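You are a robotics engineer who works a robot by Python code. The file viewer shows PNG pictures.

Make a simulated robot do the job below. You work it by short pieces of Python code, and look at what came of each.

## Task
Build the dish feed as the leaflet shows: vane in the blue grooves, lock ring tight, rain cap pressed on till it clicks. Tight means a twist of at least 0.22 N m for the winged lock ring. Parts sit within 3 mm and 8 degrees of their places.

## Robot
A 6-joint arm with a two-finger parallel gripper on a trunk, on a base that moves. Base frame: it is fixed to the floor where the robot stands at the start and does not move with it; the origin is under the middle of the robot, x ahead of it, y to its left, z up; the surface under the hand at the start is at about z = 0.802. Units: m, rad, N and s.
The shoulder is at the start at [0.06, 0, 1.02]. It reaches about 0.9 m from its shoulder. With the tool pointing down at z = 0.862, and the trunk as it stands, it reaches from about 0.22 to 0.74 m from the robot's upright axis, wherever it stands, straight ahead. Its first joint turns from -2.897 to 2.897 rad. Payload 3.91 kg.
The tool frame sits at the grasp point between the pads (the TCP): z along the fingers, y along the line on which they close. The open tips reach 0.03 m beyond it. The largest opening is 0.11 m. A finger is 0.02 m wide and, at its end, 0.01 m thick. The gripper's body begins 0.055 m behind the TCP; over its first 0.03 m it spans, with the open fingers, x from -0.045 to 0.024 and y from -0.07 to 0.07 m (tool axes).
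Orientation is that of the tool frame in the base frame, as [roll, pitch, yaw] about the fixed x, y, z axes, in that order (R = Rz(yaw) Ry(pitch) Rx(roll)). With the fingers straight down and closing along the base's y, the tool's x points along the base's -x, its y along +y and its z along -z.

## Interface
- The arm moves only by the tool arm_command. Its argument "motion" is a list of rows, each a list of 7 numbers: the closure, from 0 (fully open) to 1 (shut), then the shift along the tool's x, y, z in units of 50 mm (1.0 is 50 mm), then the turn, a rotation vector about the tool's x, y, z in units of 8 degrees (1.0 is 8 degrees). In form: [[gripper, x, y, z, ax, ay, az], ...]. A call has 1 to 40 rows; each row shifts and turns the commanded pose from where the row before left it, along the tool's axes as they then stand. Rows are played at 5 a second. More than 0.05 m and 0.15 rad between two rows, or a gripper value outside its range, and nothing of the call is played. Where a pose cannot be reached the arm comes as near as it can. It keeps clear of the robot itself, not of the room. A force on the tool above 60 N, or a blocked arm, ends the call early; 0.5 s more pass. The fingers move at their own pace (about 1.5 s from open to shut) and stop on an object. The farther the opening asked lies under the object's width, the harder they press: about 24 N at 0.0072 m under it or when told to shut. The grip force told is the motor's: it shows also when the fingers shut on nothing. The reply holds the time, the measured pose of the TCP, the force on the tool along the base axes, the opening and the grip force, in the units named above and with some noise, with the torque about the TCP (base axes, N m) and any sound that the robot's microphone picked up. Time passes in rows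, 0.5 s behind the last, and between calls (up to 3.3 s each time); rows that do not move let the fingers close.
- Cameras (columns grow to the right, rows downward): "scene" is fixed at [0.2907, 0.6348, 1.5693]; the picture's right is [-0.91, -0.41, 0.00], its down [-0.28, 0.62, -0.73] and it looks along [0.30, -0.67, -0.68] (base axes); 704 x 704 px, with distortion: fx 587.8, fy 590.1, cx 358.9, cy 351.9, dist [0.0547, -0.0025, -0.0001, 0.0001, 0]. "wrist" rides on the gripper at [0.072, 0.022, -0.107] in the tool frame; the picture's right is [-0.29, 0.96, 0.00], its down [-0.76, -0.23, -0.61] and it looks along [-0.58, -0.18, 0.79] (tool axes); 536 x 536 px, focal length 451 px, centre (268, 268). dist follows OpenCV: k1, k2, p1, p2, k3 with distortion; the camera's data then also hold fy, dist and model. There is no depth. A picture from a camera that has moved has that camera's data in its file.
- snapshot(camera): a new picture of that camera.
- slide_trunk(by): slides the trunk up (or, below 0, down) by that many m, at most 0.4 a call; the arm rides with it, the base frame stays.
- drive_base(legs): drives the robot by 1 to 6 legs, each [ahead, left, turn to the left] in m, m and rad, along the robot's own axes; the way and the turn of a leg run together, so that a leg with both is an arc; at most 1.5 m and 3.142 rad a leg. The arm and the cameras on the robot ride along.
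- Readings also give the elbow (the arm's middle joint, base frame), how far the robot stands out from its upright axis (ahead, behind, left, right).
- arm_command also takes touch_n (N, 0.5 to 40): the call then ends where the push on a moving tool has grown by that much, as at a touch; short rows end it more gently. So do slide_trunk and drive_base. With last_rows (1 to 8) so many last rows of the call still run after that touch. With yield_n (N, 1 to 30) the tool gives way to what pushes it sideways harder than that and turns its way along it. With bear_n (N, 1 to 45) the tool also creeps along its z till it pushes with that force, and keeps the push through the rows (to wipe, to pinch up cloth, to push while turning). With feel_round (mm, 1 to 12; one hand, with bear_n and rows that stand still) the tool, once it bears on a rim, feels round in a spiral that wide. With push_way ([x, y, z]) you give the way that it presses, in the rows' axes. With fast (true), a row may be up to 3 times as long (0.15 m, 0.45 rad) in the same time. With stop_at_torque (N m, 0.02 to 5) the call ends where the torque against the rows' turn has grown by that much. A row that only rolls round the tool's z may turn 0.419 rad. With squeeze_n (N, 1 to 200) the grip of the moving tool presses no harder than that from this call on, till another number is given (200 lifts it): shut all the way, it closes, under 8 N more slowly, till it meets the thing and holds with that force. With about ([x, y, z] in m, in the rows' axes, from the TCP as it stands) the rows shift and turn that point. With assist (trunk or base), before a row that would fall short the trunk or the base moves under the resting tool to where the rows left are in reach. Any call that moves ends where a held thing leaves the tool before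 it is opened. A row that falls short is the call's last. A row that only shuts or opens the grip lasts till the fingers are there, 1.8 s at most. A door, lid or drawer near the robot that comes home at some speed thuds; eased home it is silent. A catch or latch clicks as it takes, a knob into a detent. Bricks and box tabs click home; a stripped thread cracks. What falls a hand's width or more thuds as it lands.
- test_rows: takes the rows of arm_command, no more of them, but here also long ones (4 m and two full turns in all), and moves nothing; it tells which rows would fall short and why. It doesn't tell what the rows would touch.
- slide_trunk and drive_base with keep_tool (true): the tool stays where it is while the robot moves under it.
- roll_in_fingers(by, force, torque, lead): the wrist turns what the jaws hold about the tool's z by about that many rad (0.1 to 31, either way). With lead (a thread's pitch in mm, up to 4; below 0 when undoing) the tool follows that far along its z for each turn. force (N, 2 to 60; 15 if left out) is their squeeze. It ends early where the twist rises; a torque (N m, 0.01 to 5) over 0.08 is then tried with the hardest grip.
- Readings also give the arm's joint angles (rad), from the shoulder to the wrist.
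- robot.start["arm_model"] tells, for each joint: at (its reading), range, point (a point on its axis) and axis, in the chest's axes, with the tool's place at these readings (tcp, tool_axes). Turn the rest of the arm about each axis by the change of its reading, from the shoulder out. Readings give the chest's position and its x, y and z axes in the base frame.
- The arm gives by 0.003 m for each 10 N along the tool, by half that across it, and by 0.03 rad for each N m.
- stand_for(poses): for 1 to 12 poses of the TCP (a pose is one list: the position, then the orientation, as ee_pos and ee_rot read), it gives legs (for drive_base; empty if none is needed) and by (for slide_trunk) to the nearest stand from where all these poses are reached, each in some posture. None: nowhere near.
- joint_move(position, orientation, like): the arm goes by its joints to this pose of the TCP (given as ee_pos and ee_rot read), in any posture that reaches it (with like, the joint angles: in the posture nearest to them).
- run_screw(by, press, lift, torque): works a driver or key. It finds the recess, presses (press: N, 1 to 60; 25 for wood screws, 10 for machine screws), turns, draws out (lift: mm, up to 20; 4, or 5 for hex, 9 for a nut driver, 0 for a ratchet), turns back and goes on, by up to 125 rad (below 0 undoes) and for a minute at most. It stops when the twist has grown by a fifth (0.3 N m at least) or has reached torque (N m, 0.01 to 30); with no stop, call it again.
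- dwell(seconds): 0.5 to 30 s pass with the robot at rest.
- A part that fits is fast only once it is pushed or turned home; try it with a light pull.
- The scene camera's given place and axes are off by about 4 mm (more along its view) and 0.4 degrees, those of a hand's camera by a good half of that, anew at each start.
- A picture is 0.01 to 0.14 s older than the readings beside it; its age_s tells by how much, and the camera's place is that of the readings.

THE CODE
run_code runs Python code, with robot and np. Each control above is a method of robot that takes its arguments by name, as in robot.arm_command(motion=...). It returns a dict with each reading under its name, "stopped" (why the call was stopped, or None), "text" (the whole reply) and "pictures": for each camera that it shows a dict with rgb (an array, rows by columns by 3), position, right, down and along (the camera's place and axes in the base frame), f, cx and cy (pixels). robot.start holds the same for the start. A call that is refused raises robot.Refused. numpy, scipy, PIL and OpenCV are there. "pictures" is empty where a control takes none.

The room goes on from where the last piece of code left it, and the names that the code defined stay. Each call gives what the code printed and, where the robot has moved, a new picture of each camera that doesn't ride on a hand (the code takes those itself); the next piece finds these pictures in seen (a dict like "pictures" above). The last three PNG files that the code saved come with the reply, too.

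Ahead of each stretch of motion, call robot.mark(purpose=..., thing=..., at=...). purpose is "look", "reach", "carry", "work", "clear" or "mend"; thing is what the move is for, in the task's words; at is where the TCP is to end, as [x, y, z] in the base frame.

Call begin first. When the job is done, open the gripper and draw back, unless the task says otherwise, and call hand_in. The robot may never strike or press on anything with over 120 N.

Request:
begin()

```text
The code runs in /workdir/runs/start0.
clock: 0.0
ee_pos: [0.3571, -0.1751, 1.1482]
ee_rot: [-3.14, 0.0, -3.14]
force: [-0.3, -0.6, 0.7]
ft_torque: [0.06, 0.0, -0.01]
opening: 0.1099
grasp_force: 0.0
joint angles: [0.531, 0.106, 0.0, 1.473, 0.0, 1.562, -0.531]
elbow: [0.0704, -0.0047, 1.3822]
trunk travel left (down, up): [-0.46, 0.13]
robot x, y, heading: [-0.0003, -0.0006, -0.002]
stands out: [0.41, 0.296, 0.296, 0.296]
chest position: [-0.0002, -0.0001, 1.0194]
chest axes: [[1.0, 0.0, -0.0002], [0.0, 1.0, -0.0002], [0.0002, 0.0002, 1.0]]
at 0 s; pictures: scene
```

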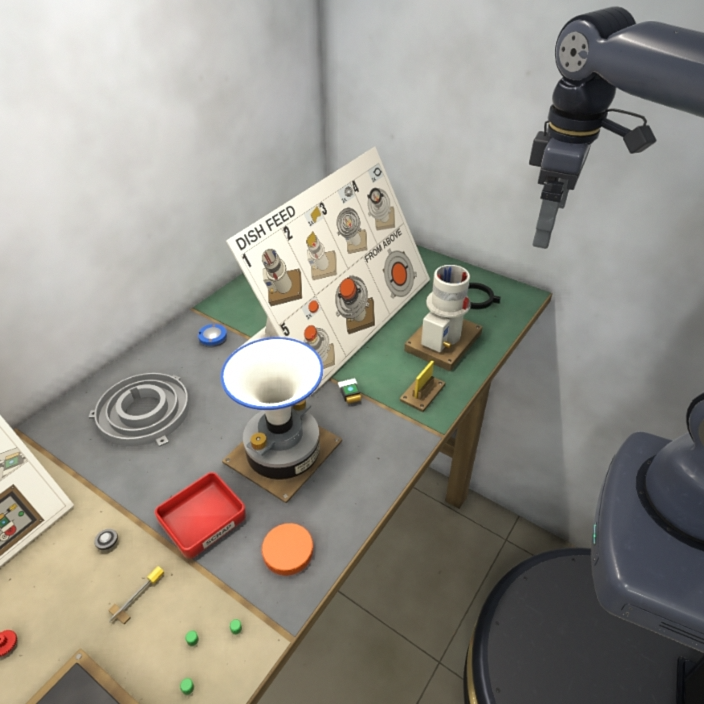

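```python
from PIL import Image
import cv2, json
print({k:v for k,v in robot.start.items() if k not in('pictures',)})
s=robot.snapshot(camera='scene'); print(s.keys())
sp=s['pictures']['scene']; print({k:v for k,v in sp.items() if k!='rgb'})
w=robot.snapshot(camera='wrist')
wp=w['pictures']['wrist']; print({k:v for k,v in wp.items() if k!='rgb'})
def crop(p,box,sc,name):
    im=Image.fromarray(p['rgb'] if isinstance(p,dict) else p).crop(box)
    im=im.resize((int(im.width*sc),int(im.height*sc)),Image.LANCZOS); im.save(name)
crop(sp,(215,135,445,385),4.5,'a.png')
crop(sp,(380,240,530,420),6,'b.png')
crop(wp,(0,0,536,536),2,'c.png')
```

```text
{'stopped': None, 'text': 'clock: 0.0\nee_pos: [0.3571, -0.1751, 1.1482]\nee_rot: [-3.14, 0.0, -3.14]\nforce: [-0.3, -0.6, 0.7]\nft_torque: [0.06, 0.0, -0.01]\nopening: 0.1099\ngrasp_force: 0.0\njoint angles: [0.531, 0.106, 0.0, 1.473, 0.0, 1.562, -0.531]\nelbow: [0.0704, -0.0047, 1.3822]\ntrunk travel left (down, up): [-0.46, 0.13]\nrobot x, y, heading: [-0.0003, -0.0006, -0.002]\nstands out: [0.41, 0.296, 0.296, 0.296]\nchest position: [-0.0002, -0.0001, 1.0194]\nchest axes: [[1.0, 0.0, -0.0002], [0.0, 1.0, -0.0002], [0.0002, 0.0002, 1.0]]', 'clock': 0.0, 'ee_pos': [0.3571, -0.1751, 1.1482], 'ee_rot': [-3.14, 0.0, -3.14], 'force': [-0.3, -0.6, 0.7], 'ft_torque': [0.06, 0.0, -0.01], 'opening': 0.1099, 'grasp_force': 0.0, 'joint angles': [0.531, 0.106, 0.0, 1.473, 0.0, 1.562, -0.531], 'elbow': [0.0704, -0.0047, 1.3822], 'trunk travel left (down, up)': [-0.46, 0.13], 'robot x, y, heading': [-0.0003, -0.0006, -0.002], 'stands out': [0.41, 0.296, 0.296, 0.296], 'chest position': [-0.0002, -0.0001, 1.0194], 'chest axes': [[1.0, 0.0, -0.0002], [0.0, 1.0, -0.0002], [0.0002, 0.0002, 1.0]], 'arm_model': {'at': [0.5311, 0.10629, 0.0, 1.47288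, -0.00017, 1.56224, -0.5311], 'range': [[-2.86234, 2.86234], [-1.46608, 2.05949], [0.0, 0.0], [0.03491, 2.6529], [-2.86234, 2.86234], [-2.00713, 2.00713], [-3.00197, 3.00197]], 'point': [[0.0598, -0.0001, -0.1655], [0.0598, -0.0002, 0.0002], [0.0698, -0.0061, 0.1088], [0.0673, -0.0047, 0.3653], [0.1598, -0.059, 0.3344], [0.3568, -0.1748, 0.3325], [0.3568, -0.1747, 0.2625]], 'axis': [[0.0002, 0.0002, -1.0], [0.5066, 0.8622, 0.0002], [0.0, 0.0, 0.0], [0.5066, 0.8622, 0.0002], [0.8622, -0.5065, -0.0084], [0.5066, 0.8622, 0.0001], [0.0002, 0.0, -1.0]], 'slides': [False, False, False, False, False, False, False], 'tcp': [0.3568, -0.1747, 0.1275], 'tool_axes': [[-1.0, 0.0, -0.0002], [0.0, 1.0, 0.0], [0.0002, 0.0, -1.0]]}}
dict_keys(['stopped', 'text', 'taken', 'pictures'])
{'position': array([0.2907, 0.6348, 1.5693]), 'right': array([-0.9112, -0.412 ,  0.    ]), 'down': array([-0.2794,  0.6179, -0.7349]), 'along': array([ 0.3028, -0.6696, -0.6782]), 'f': 587.8, 'cx': 358.9, 'cy': 351.9, 'fy': 590.1, 'dist': array([ 0.0547, -0.0025, -0.0001,  0.0001,  0.    ]), 'model': 'radial', 'age_s': 0.035}
{'position': array([ 0.2862, -0.1534,  1.2534]), 'right': array([2.896e-01, 9.572e-01, 6.000e-04]), 'down': array([ 0.7598, -0.2303,  0.6081]), 'along': array([ 0.5822, -0.1756, -0.7939]), 'f': 450.6, 'cx': 268.0, 'cy': 268.0, 'age_s': 0.022}
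at 0 s; pictures: a.png, b.png, c.png
```

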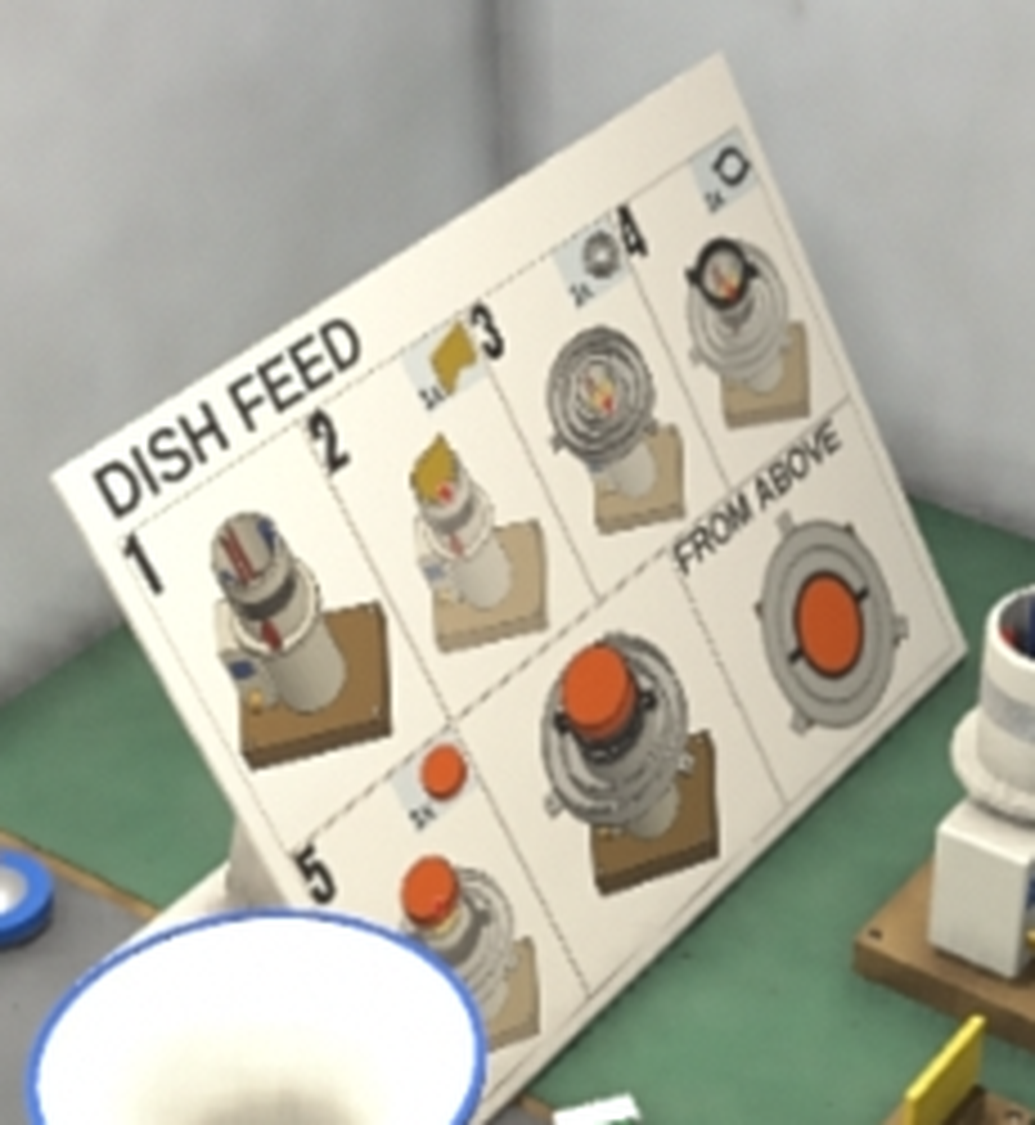

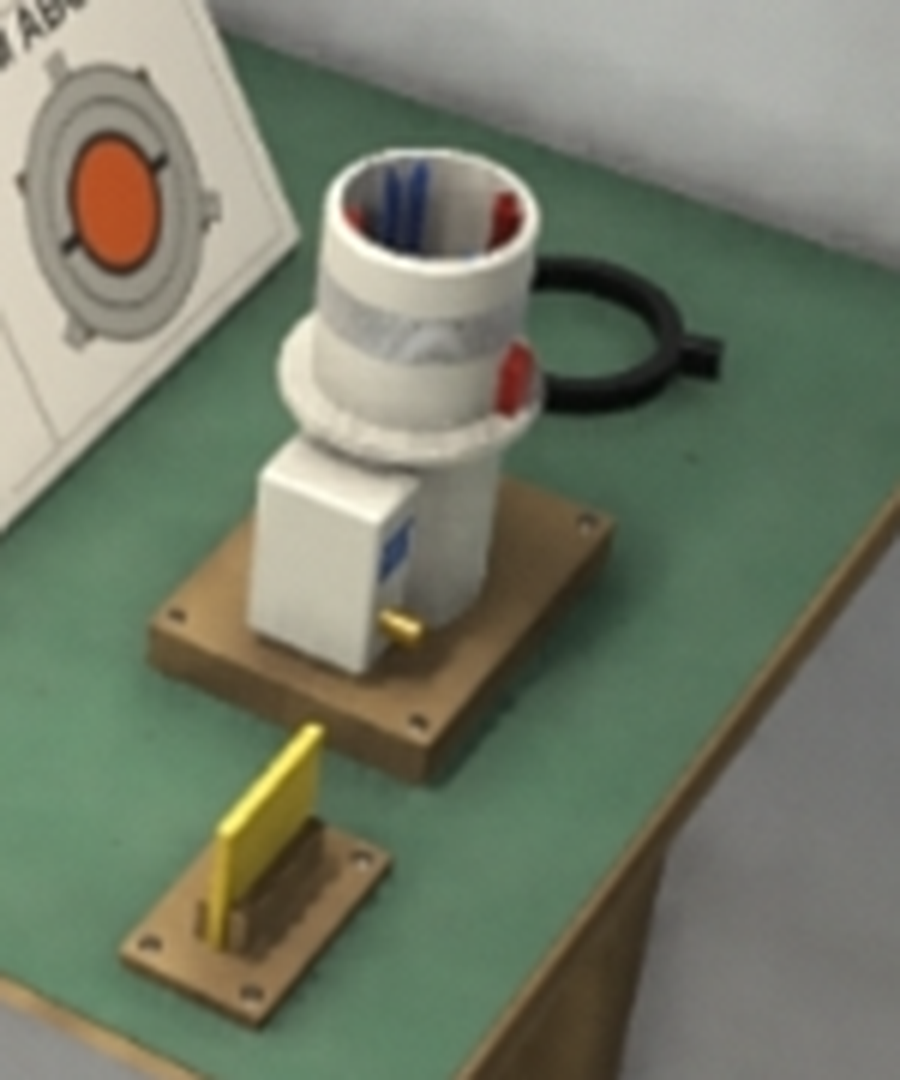

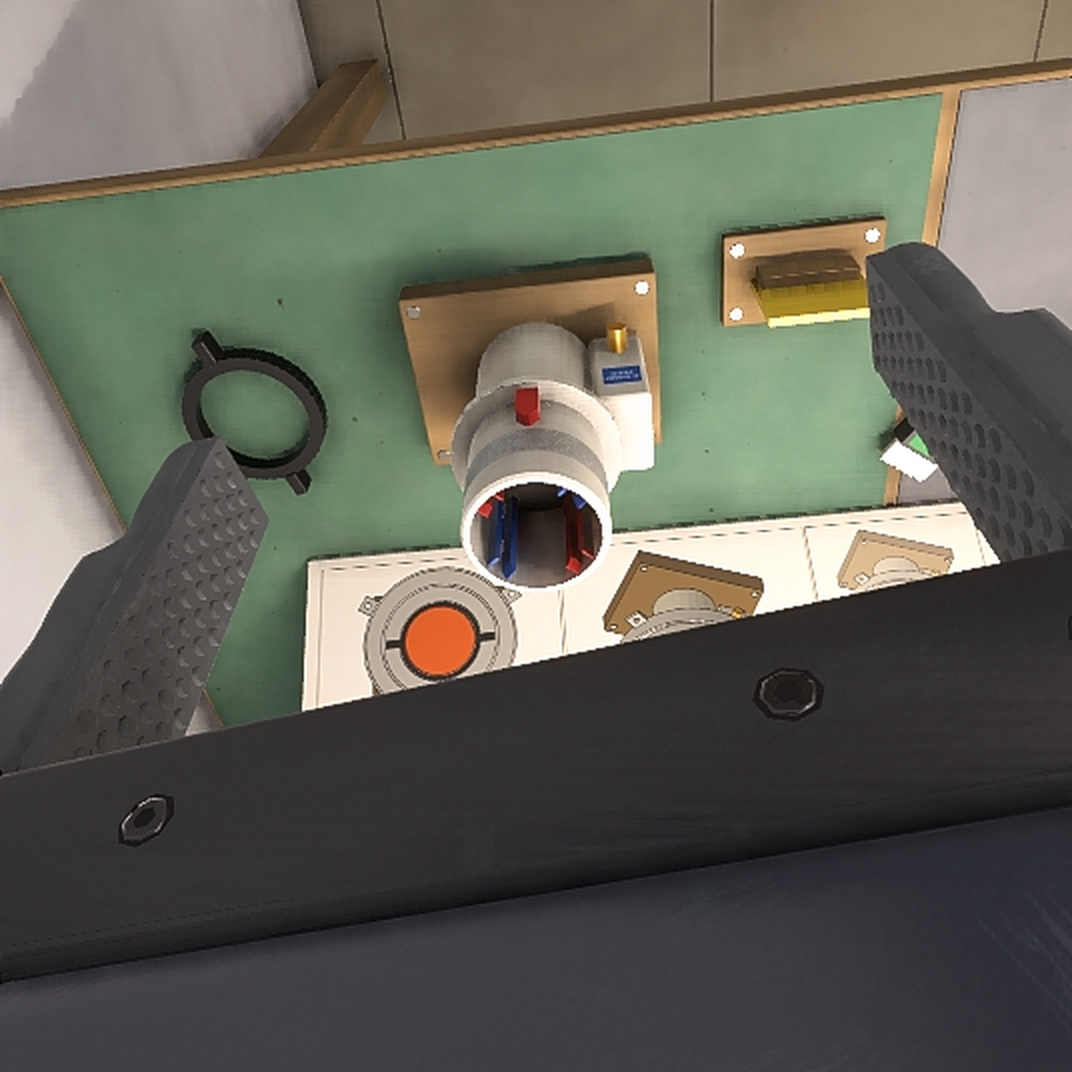

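```python
def avg(cam,n=8):
    ps=[robot.snapshot(camera=cam)['pictures'][cam] for i in range(n)]
    p=dict(ps[-1]); p['rgb']=np.clip(np.mean([q['rgb'].astype(float) for q in ps],0)+.5,0,255).astype(np.uint8)
    for k in('position','right','down','along'): p[k]=np.mean([q[k] for q in ps],0)
    return p
S0=avg('scene',16); W0=avg('wrist',10)
crop(S0,(75,355,205,460),8,'a.png')
crop(W0,(190,115,345,305),6,'b.png')
crop(S0,(140,300,380,600),3.5,'c.png')
```

```text
at 0 s; pictures: a.png, b.png, c.png
```

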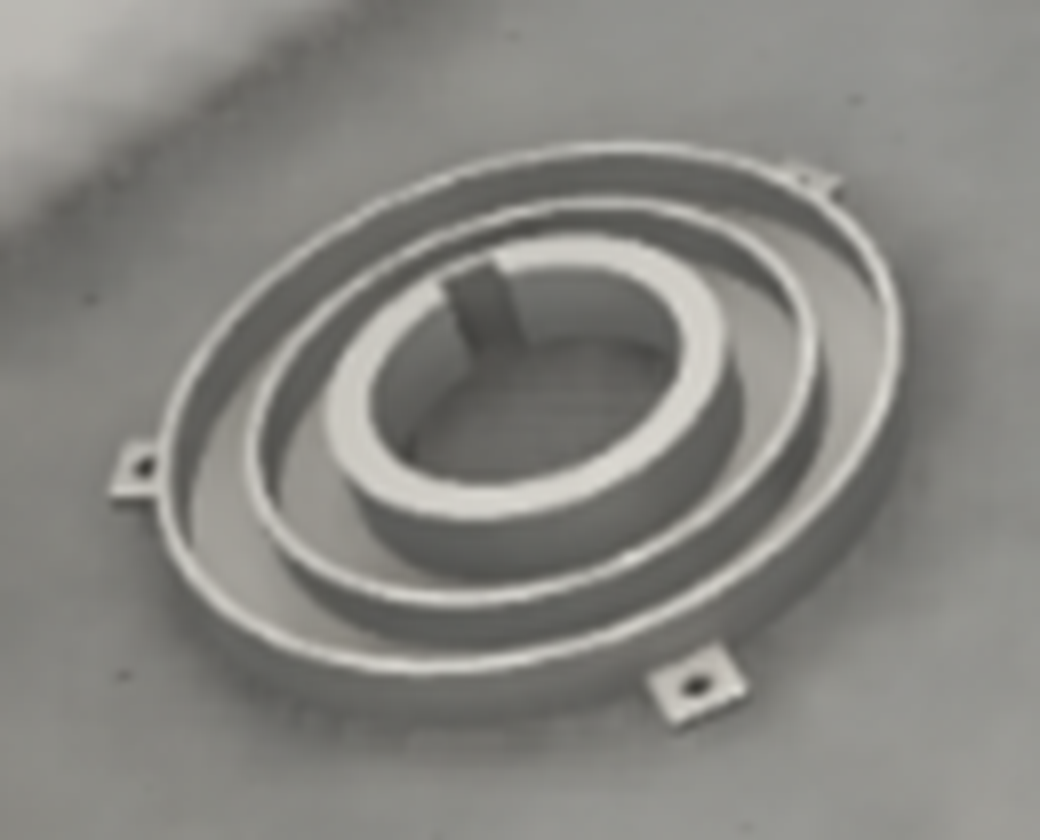

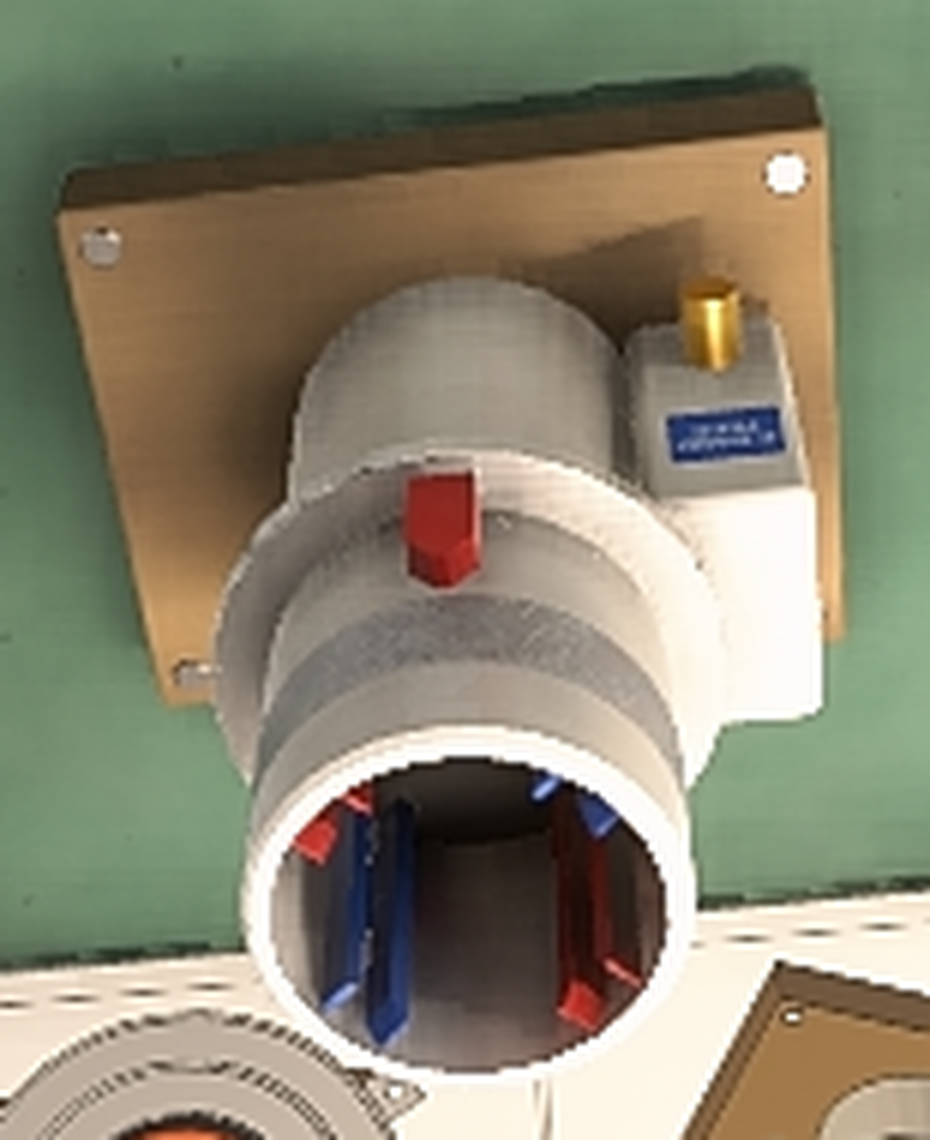

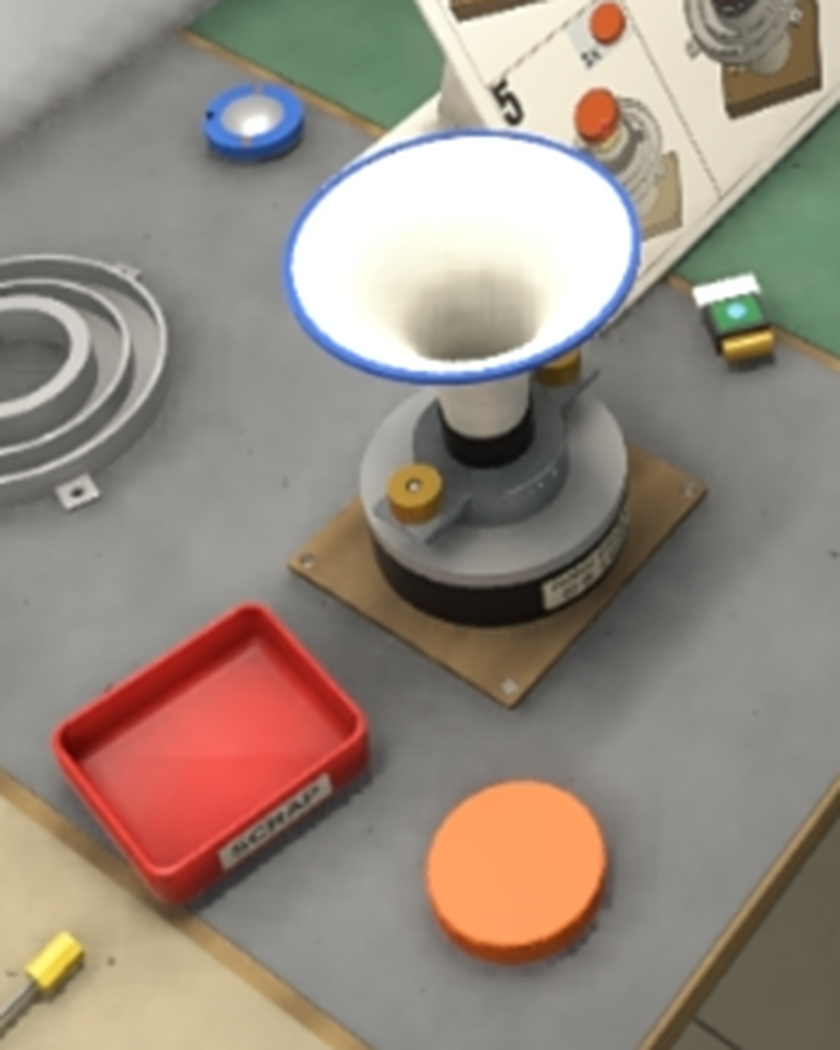

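```python
from scipy.spatial.transform import Rotation as Rot
from scipy.optimize import least_squares
np.set_printoptions(precision=4,suppress=True,linewidth=150)
def KK(p): return np.array([[p['f'],0,p['cx']],[0,p.get('fy',p['f']),p['cy']],[0,0,1.]]), np.array(p.get('dist',np.zeros(5)),float)
def RC(p):
    R=np.array([p['right'],p['down'],p['along']]).T
    U,_,V=np.linalg.svd(R); return U@V
# pixel coordinates: continuous, pixel centre at +0.5 (PIL crop convention)
def ray(p,uv):
    K,d=KK(p); uv=np.array(uv,float).reshape(-1,1,2)
    n=cv2.undistortPoints(uv,K,d).reshape(-1,2)
    r=np.c_[n,np.ones(len(n))]@RC(p).T
    return r/np.linalg.norm(r,axis=1)[:,None]
def onz(p,uv,z):
    r=ray(p,uv); t=(z-p['position'][2])/r[:,2]
    return np.squeeze(p['position']+r*t[:,None])
def proj(p,X):
    K,d=KK(p); X=np.array(X,float).reshape(-1,3)
    c=(X-p['position'])@RC(p)
    return np.squeeze(cv2.projectPoints(c,np.zeros(3),np.zeros(3),K,d)[0])
def tri(obs):
    A=np.zeros((3,3));b=np.zeros(3)
    for p,uv in obs:
        r=ray(p,uv)[0];M=np.eye(3)-np.outer(r,r);A+=M;b+=M@p['position']
    X=np.linalg.solve(A,b)
    return X,[np.round(proj(p,X)-uv,1) for p,uv in obs]
sb=lambda u,v:(380+u/6,240+v/6)
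wb=lambda u,v:(190+u/6,115+v/6)
w2=lambda u,v:(u/2,v/2)
print('base screws')
for a,b in [((587,522),(101,247)),((418,722),(786,173))]:
    print(tri([(S0,sb(*a)),(W0,wb(*b))]))
print('vane stand screws')
for a,b in [((362,859),(738,250)),((252,993),(873,235))]:
    print(tri([(S0,sb(*a)),(W0,w2(*b))]))
print('tube top',tri([(S0,sb(432,211)),(W0,wb(470,908))]))
print('key tip',tri([(S0,sb(522,345)),(W0,wb(447,570))]))
print('vane corner',tri([(S0,sb(316,728)),(W0,w2(769,323))]))
print('vane other corner', onz(S0,sb(223,830),0.86))
print('wing',tri([(S0,sb(722,346)),(W0,w2(197,339))]))
print('cap',onz(S0,(287.7,545.5),0.82))
print('gray',onz(S0,(75+527/8,355+377/8),0.825))
print('horn',onz(S0,(282,462),0.81),[onz(S0,(272,373),z) for z in(0.95,0.98,1.0,1.02)])
print('leaflet',onz(S0,(430,279),0.802),onz(W0,w2(308,560),0.802))
src=np.float32([[226,239],[375.5,146.5],[430,279.5],[300,410]])
crop(S0,(225,190,345,320),9,'a.png');crop(S0,(320,150,435,340),6,'b.png')
crop(W0,(340,90,460,180),8,'c.png')
```

```text
base screws
(array([ 0.4445, -0.2659,  0.8224]), [array([-1.3, -1. ]), array([-0.4, -3.2])])
(array([ 0.4654, -0.1527,  0.8222]), [array([-1.3, -1.1]), array([-0.2, -3.2])])
vane stand screws
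(array([ 0.4656, -0.1026,  0.809 ]), [array([-1.4, -1.1]), array([-0.2, -3.4])])
(array([ 0.4773, -0.0377,  0.8094]), [array([-1.5, -1.2]), array([-0. , -3.4])])
tube top (array([ 0.4958, -0.2163,  0.9621]), [array([-0.7, -0.9]), array([ 0.1, -2.5])])
key tip (array([ 0.4628, -0.2097,  0.9282]), [array([-1.1, -1.2]), array([-0.1, -3.5])])
vane corner (array([ 0.4835, -0.0998,  0.8588]), [array([-1.4, -1.3]), array([-0.1, -3.6])])
vane other corner [ 0.4902 -0.0463  0.86  ]
wing (array([ 0.4279, -0.38  ,  0.8189]), [array([-0.8, -0.7]), array([-0.4, -2.2])])
cap [0.5531 0.293  0.82  ]
gray [0.9087 0.1665 0.825 ]
horn [0.6352 0.1681 0.81  ] [array([0.6664, 0.119 , 0.95  ]), array([0.6482, 0.144 , 0.98  ]), array([0.6361, 0.1606, 1.    ]), array([0.6239, 0.1773, 1.02  ])]
leaflet [ 0.5874 -0.4042  0.802 ] [ 0.5933 -0.3994  0.802 ]
at 0 s; pictures: a.png, b.png, c.png
```

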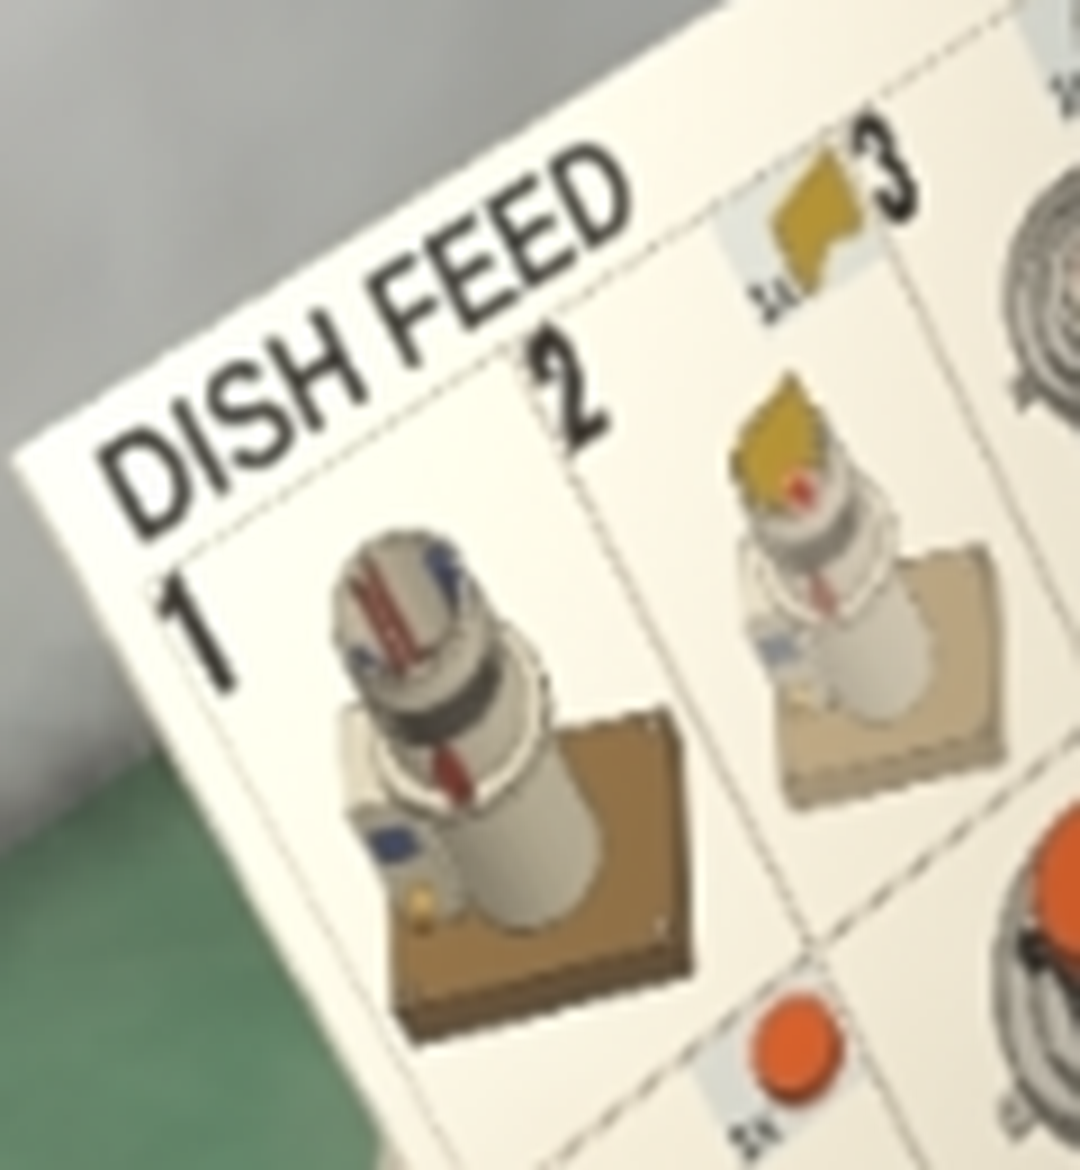

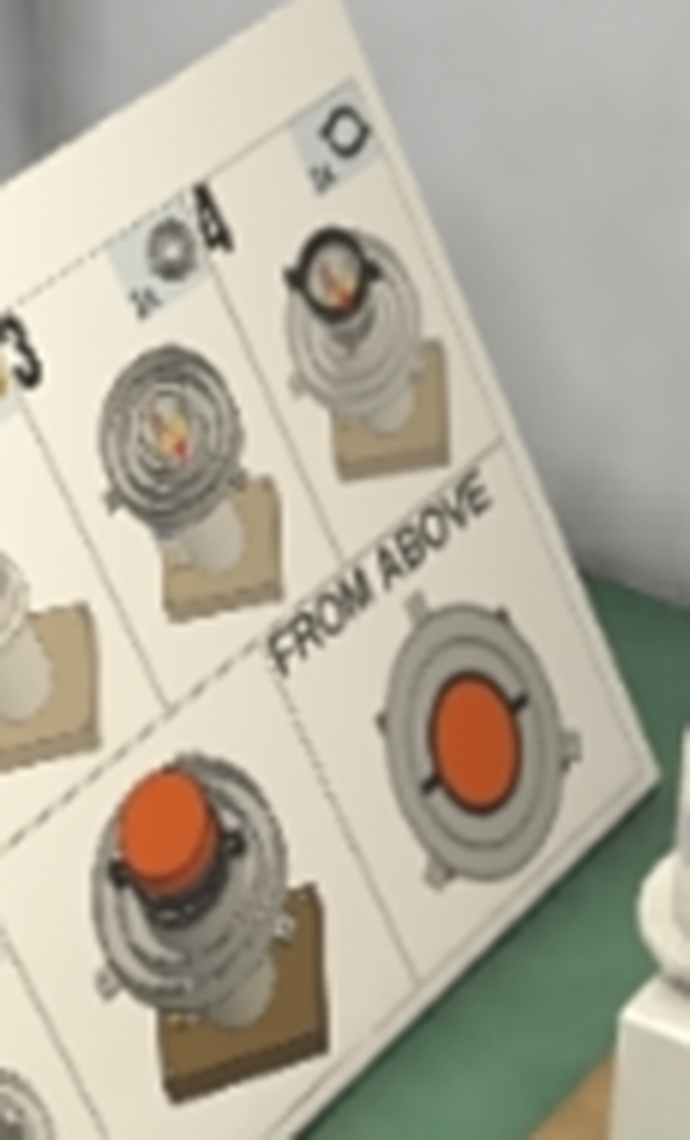

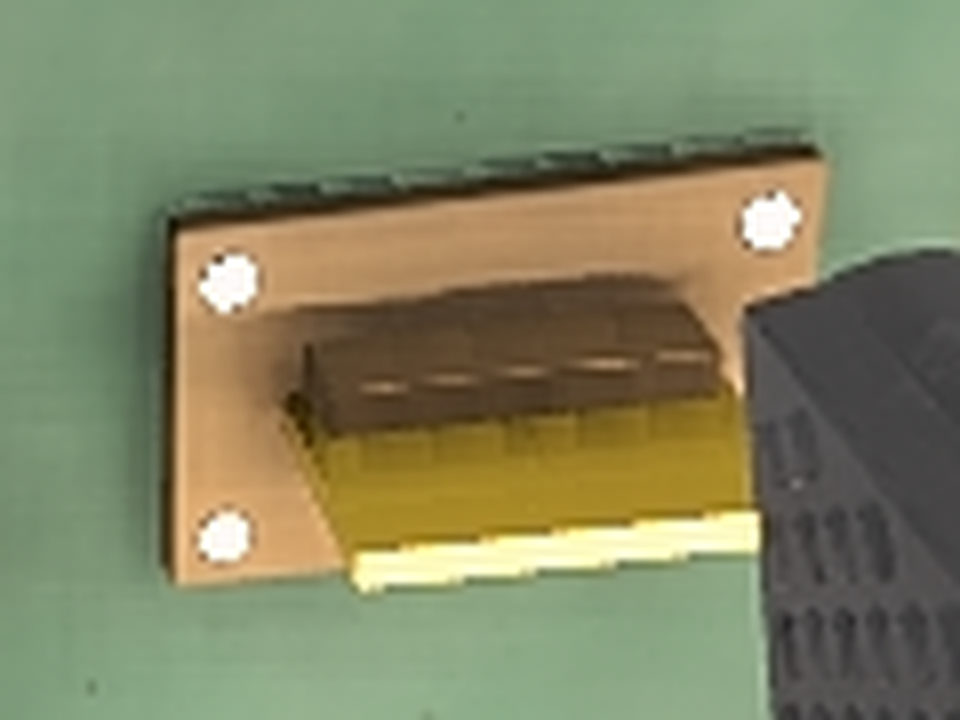

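```python
for i in range(3):
    s=robot.snapshot(camera='wrist');q=s['pictures']['wrist'];print(q['position'],q['right'],q['along'])
print(s['text'])
def circ(c,r,n=120):
    a=np.linspace(0,2*np.pi,n,endpoint=False);return np.c_[c[0]+r*np.cos(a),c[1]+r*np.sin(a),np.full(n,c[2])]
def fitc(P):
    P=np.array(P);A=np.c_[2*P[:,:2],np.ones(len(P))];s=np.linalg.lstsq(A,(P[:,:2]**2).sum(1),rcond=None)[0]
    r=np.sqrt(s[2]+s[0]**2+s[1]**2);return s[:2],round(r,5),round(np.std(np.linalg.norm(P[:,:2]-s[:2],axis=1)-r),5)
g=lambda u,v:(75+u/8,355+v/8)
outer=[g(*a) for a in[(630,147),(893,340),(430,667),(165,480),(300,250),(740,560),(800,200),(240,610)]]
mid=[g(*a) for a in[(605,202),(808,345),(455,598),(256,455),(630,555),(370,285)]]
hubo=[g(*a) for a in[(570,233),(726,335),(480,520),(326,415),(625,478),(395,312)]]
hubi=[g(*a) for a in[(565,266),(682,345),(485,486),(370,405),(600,450)]]
for z in(0.815,0.82,0.825,0.83):
    print(z,[fitc(onz(S0,P,z)) for P in(outer,mid,hubo,hubi)])
lug=[g(697,686),g(145,467),g(806,180)]
for z in (0.802,0.806,0.81):
    L=onz(S0,lug,z);c=fitc(L);print(z,c,np.degrees(np.arctan2(*(L[:,:2]-c[0]).T[::-1])))
print('keyway',onz(S0,[g(443,300),g(510,272),g(438,283),g(494,254)],0.825))
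def eul(phi): return [np.pi,0,np.radians(phi)]
print(robot.stand_for(poses=[[0.909,0.167,0.845]+eul(180),[0.909,0.167,1.08]+eul(180),[0.496,-0.216,1.05]+eul(0),[0.496,-0.216,0.94]+eul(0)]))
print('table edge',onz(S0,[(553,297),(445,437),(296,641)],0.802))
print('leg',onz(S0,[(457,506)],0.0))
print('chest',[onz(S0,[(630,436),(597,600)],z) for z in (0.8,0.85,0.9)])
print('blue',onz(W0,[wb(360,1020),wb(575,805)],0.957))
```

```text
[ 0.2862 -0.1534  1.2534] [0.2896 0.9572 0.0006] [ 0.5822 -0.1756 -0.7939]
[ 0.2862 -0.1534  1.2534] [0.2896 0.9572 0.0006] [ 0.5822 -0.1756 -0.7939]
[ 0.2862 -0.1534  1.2534] [0.2896 0.9572 0.0006] [ 0.5822 -0.1756 -0.7939]
taken
0.815 [(array([0.9135, 0.1632]), np.float64(0.07371), np.float64(0.00099)), (array([0.9121, 0.1628]), np.float64(0.05597), np.float64(0.00079)), (array([0.9167, 0.159 ]), np.float64(0.04071), np.float64(0.00106)), (array([0.918 , 0.1592]), np.float64(0.03168), np.float64(0.00045))]
0.82 [(array([0.9094, 0.1663]), np.float64(0.07322), np.float64(0.00099)), (array([0.908 , 0.1659]), np.float64(0.0556), np.float64(0.00079)), (array([0.9126, 0.1622]), np.float64(0.04044), np.float64(0.00105)), (array([0.9139, 0.1624]), np.float64(0.03147), np.float64(0.00045))]
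0.825 [(array([0.9052, 0.1694]), np.float64(0.07274), np.float64(0.00098)), (array([0.9039, 0.169 ]), np.float64(0.05523), np.float64(0.00078)), (array([0.9084, 0.1654]), np.float64(0.04017), np.float64(0.00105)), (array([0.9097, 0.1655]), np.float64(0.03126), np.float64(0.00045))]
0.83 [(array([0.9011, 0.1726]), np.float64(0.07225), np.float64(0.00097)), (array([0.8998, 0.1722]), np.float64(0.05486), np.float64(0.00078)), (array([0.9043, 0.1685]), np.float64(0.0399), np.float64(0.00104)), (array([0.9056, 0.1687]), np.float64(0.03105), np.float64(0.00044))]
0.802 (array([0.9118, 0.1623]), np.float64(0.08437), np.float64(0.0)) [148.6733  30.8875 -91.0945]
0.806 (array([0.9086, 0.1647]), np.float64(0.08393), np.float64(0.0)) [148.6733  30.8875 -91.0945]
0.81 (array([0.9053, 0.1672]), np.float64(0.08349), np.float64(0.0)) [148.6733  30.8875 -91.0945]
keyway [[0.9397 0.156  0.825 ]
 [0.9322 0.1435 0.825 ]
 [0.9441 0.1524 0.825 ]
 [0.9389 0.1406 0.825 ]]
{'stopped': None, 'text': 'legs: [[0.3, 0.15, 0.0]]\nby: 0.1', 'legs': [[0.3, 0.15, 0.0]], 'by': 0.1, 'pictures': {}}
table edge [[ 0.328  -0.4489  0.802 ]
 [ 0.4174  0.0075  0.802 ]
 [ 0.4866  0.3918  0.802 ]]
leg [ 0.4332 -0.4079  0.    ]
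chest [array([[ 0.1415, -0.1233,  0.8   ],
       [ 0.1534,  0.1817,  0.8   ]]), array([[ 0.1512, -0.0741,  0.85  ],
       [ 0.1623,  0.2111,  0.85  ]]), array([[ 0.1609, -0.0248,  0.9   ],
       [ 0.1712,  0.2406,  0.9   ]])]
blue [[ 0.5166 -0.239   0.957 ]
 [ 0.4895 -0.1997  0.957 ]]
at 0 s; pictures: scene
```

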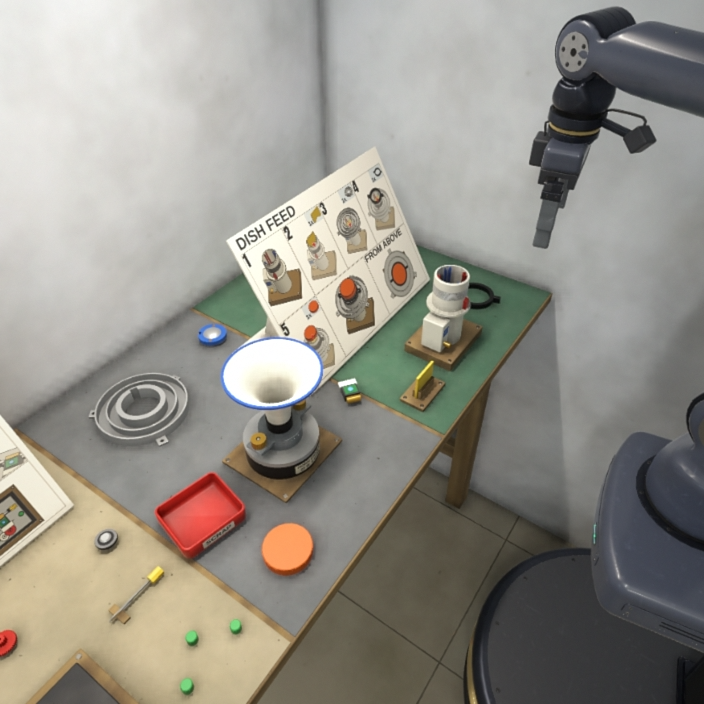

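```python
e=np.array([np.cos(np.radians(79.6)),np.sin(np.radians(79.6)),0])
c0=onz(S0,(430,279),0.802);r=ray(S0,(375.5,146.5))[0];t=((c0-S0['position'])@e)/(r@e);TR=S0['position']+t*r
print('leaflet top',TR,onz(S0,(226,239),TR[2]))
# camera mount (tool frame)
a_=np.arctan2(0.2896,0.9572); b_=np.arcsin(0.6081)
Rm=np.array([[-np.sin(a_),np.cos(a_),0],[-np.cos(b_)*np.cos(a_),-np.cos(b_)*np.sin(a_),-np.sin(b_)],[-np.sin(b_)*np.cos(a_),-np.sin(b_)*np.sin(a_),np.cos(b_)]]).T
tm=np.array([0.0718,0.0217,-0.107])
def toolpose(p):
    R=RC(p)@Rm.T; return p['position']-R@tm,R
LOG=[]
def show(r):
    LOG.append(r);print(r['text'])
if TR[2]<1.07:
    robot.mark(purpose='reach',thing='vane',at=[0.55,-0.116,1.147])
    r=robot.drive_base(legs=[[0.212,0.138,-0.18]]);show(r)
    W1=avg('wrist',6);print(toolpose(W1));crop(W1,(0,0,536,536),2,'a.png')
```

```text
leaflet top [ 0.7362 -0.4315  1.064 ] [ 0.8174 -0.0173  1.064 ]
clock: 2.0
ee_pos: [0.5433, -0.1139, 1.1474]
ee_rot: [3.141, -0.001, 2.963]
force: [1.0, 0.2, 0.8]
ft_torque: [0.01, -0.01, -0.02]
opening: 0.1099
grasp_force: 0.0
joint angles: [0.531, 0.106, 0.0, 1.473, 0.0, 1.562, -0.531]
elbow: [0.2884, 0.1067, 1.3849]
trunk travel left (down, up): [-0.46, 0.13]
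robot x, y, heading: [0.2203, 0.1197, -0.181]
stands out: [0.41, 0.296, 0.296, 0.296]
chest position: [0.2226, 0.1191, 1.0189]
chest axes: [[0.9842, -0.1768, -0.0003], [0.1768, 0.9842, -0.0002], [0.0003, 0.0001, 1.0]]
(array([ 0.5425, -0.1154,  1.1452]), array([[-0.9841,  0.1778,  0.0003],
       [ 0.1778,  0.9841, -0.0013],
       [-0.0005, -0.0013, -1.    ]]))
at 2 s; pictures: scene, a.png
```

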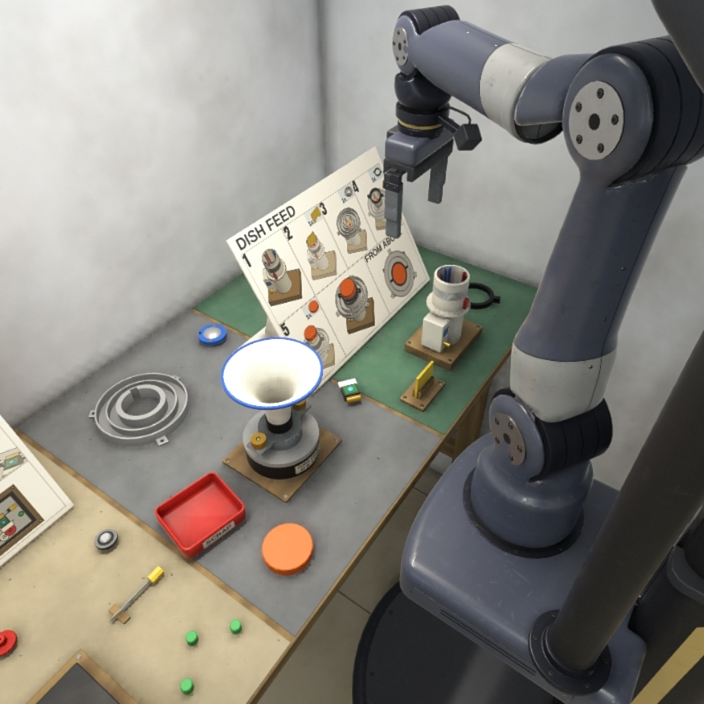

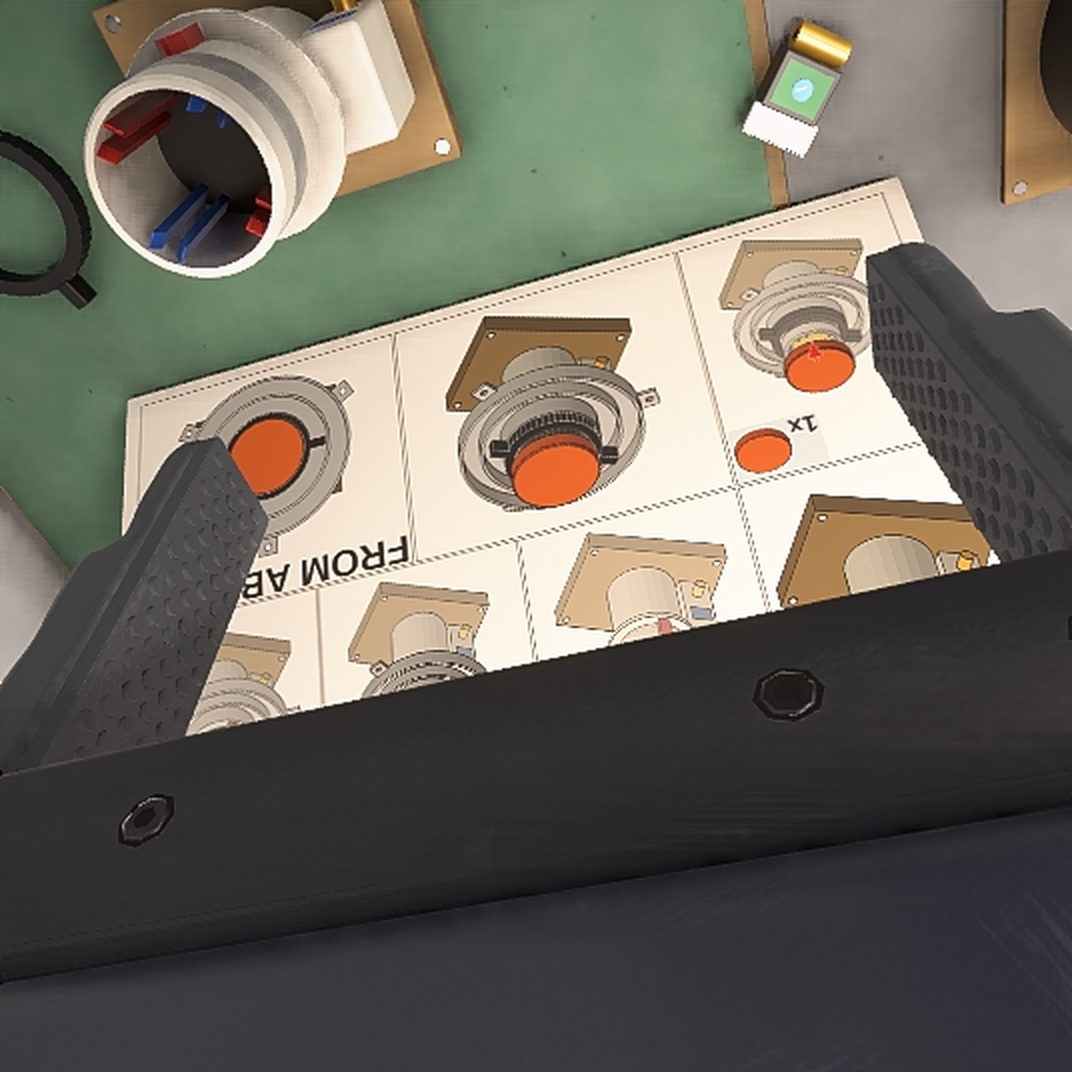

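```python
crop(W1,(30,0,180,150),7.5,'a.png')
im=Image.fromarray(W1['rgb']).crop((200,90,460,290)).rotate(180).resize((1170,900),Image.LANCZOS);im.save('b.png')
crop(W0,(225,225,315,305),12,'c.png')
```

```text
at 2 s; pictures: a.png, b.png, c.png
```

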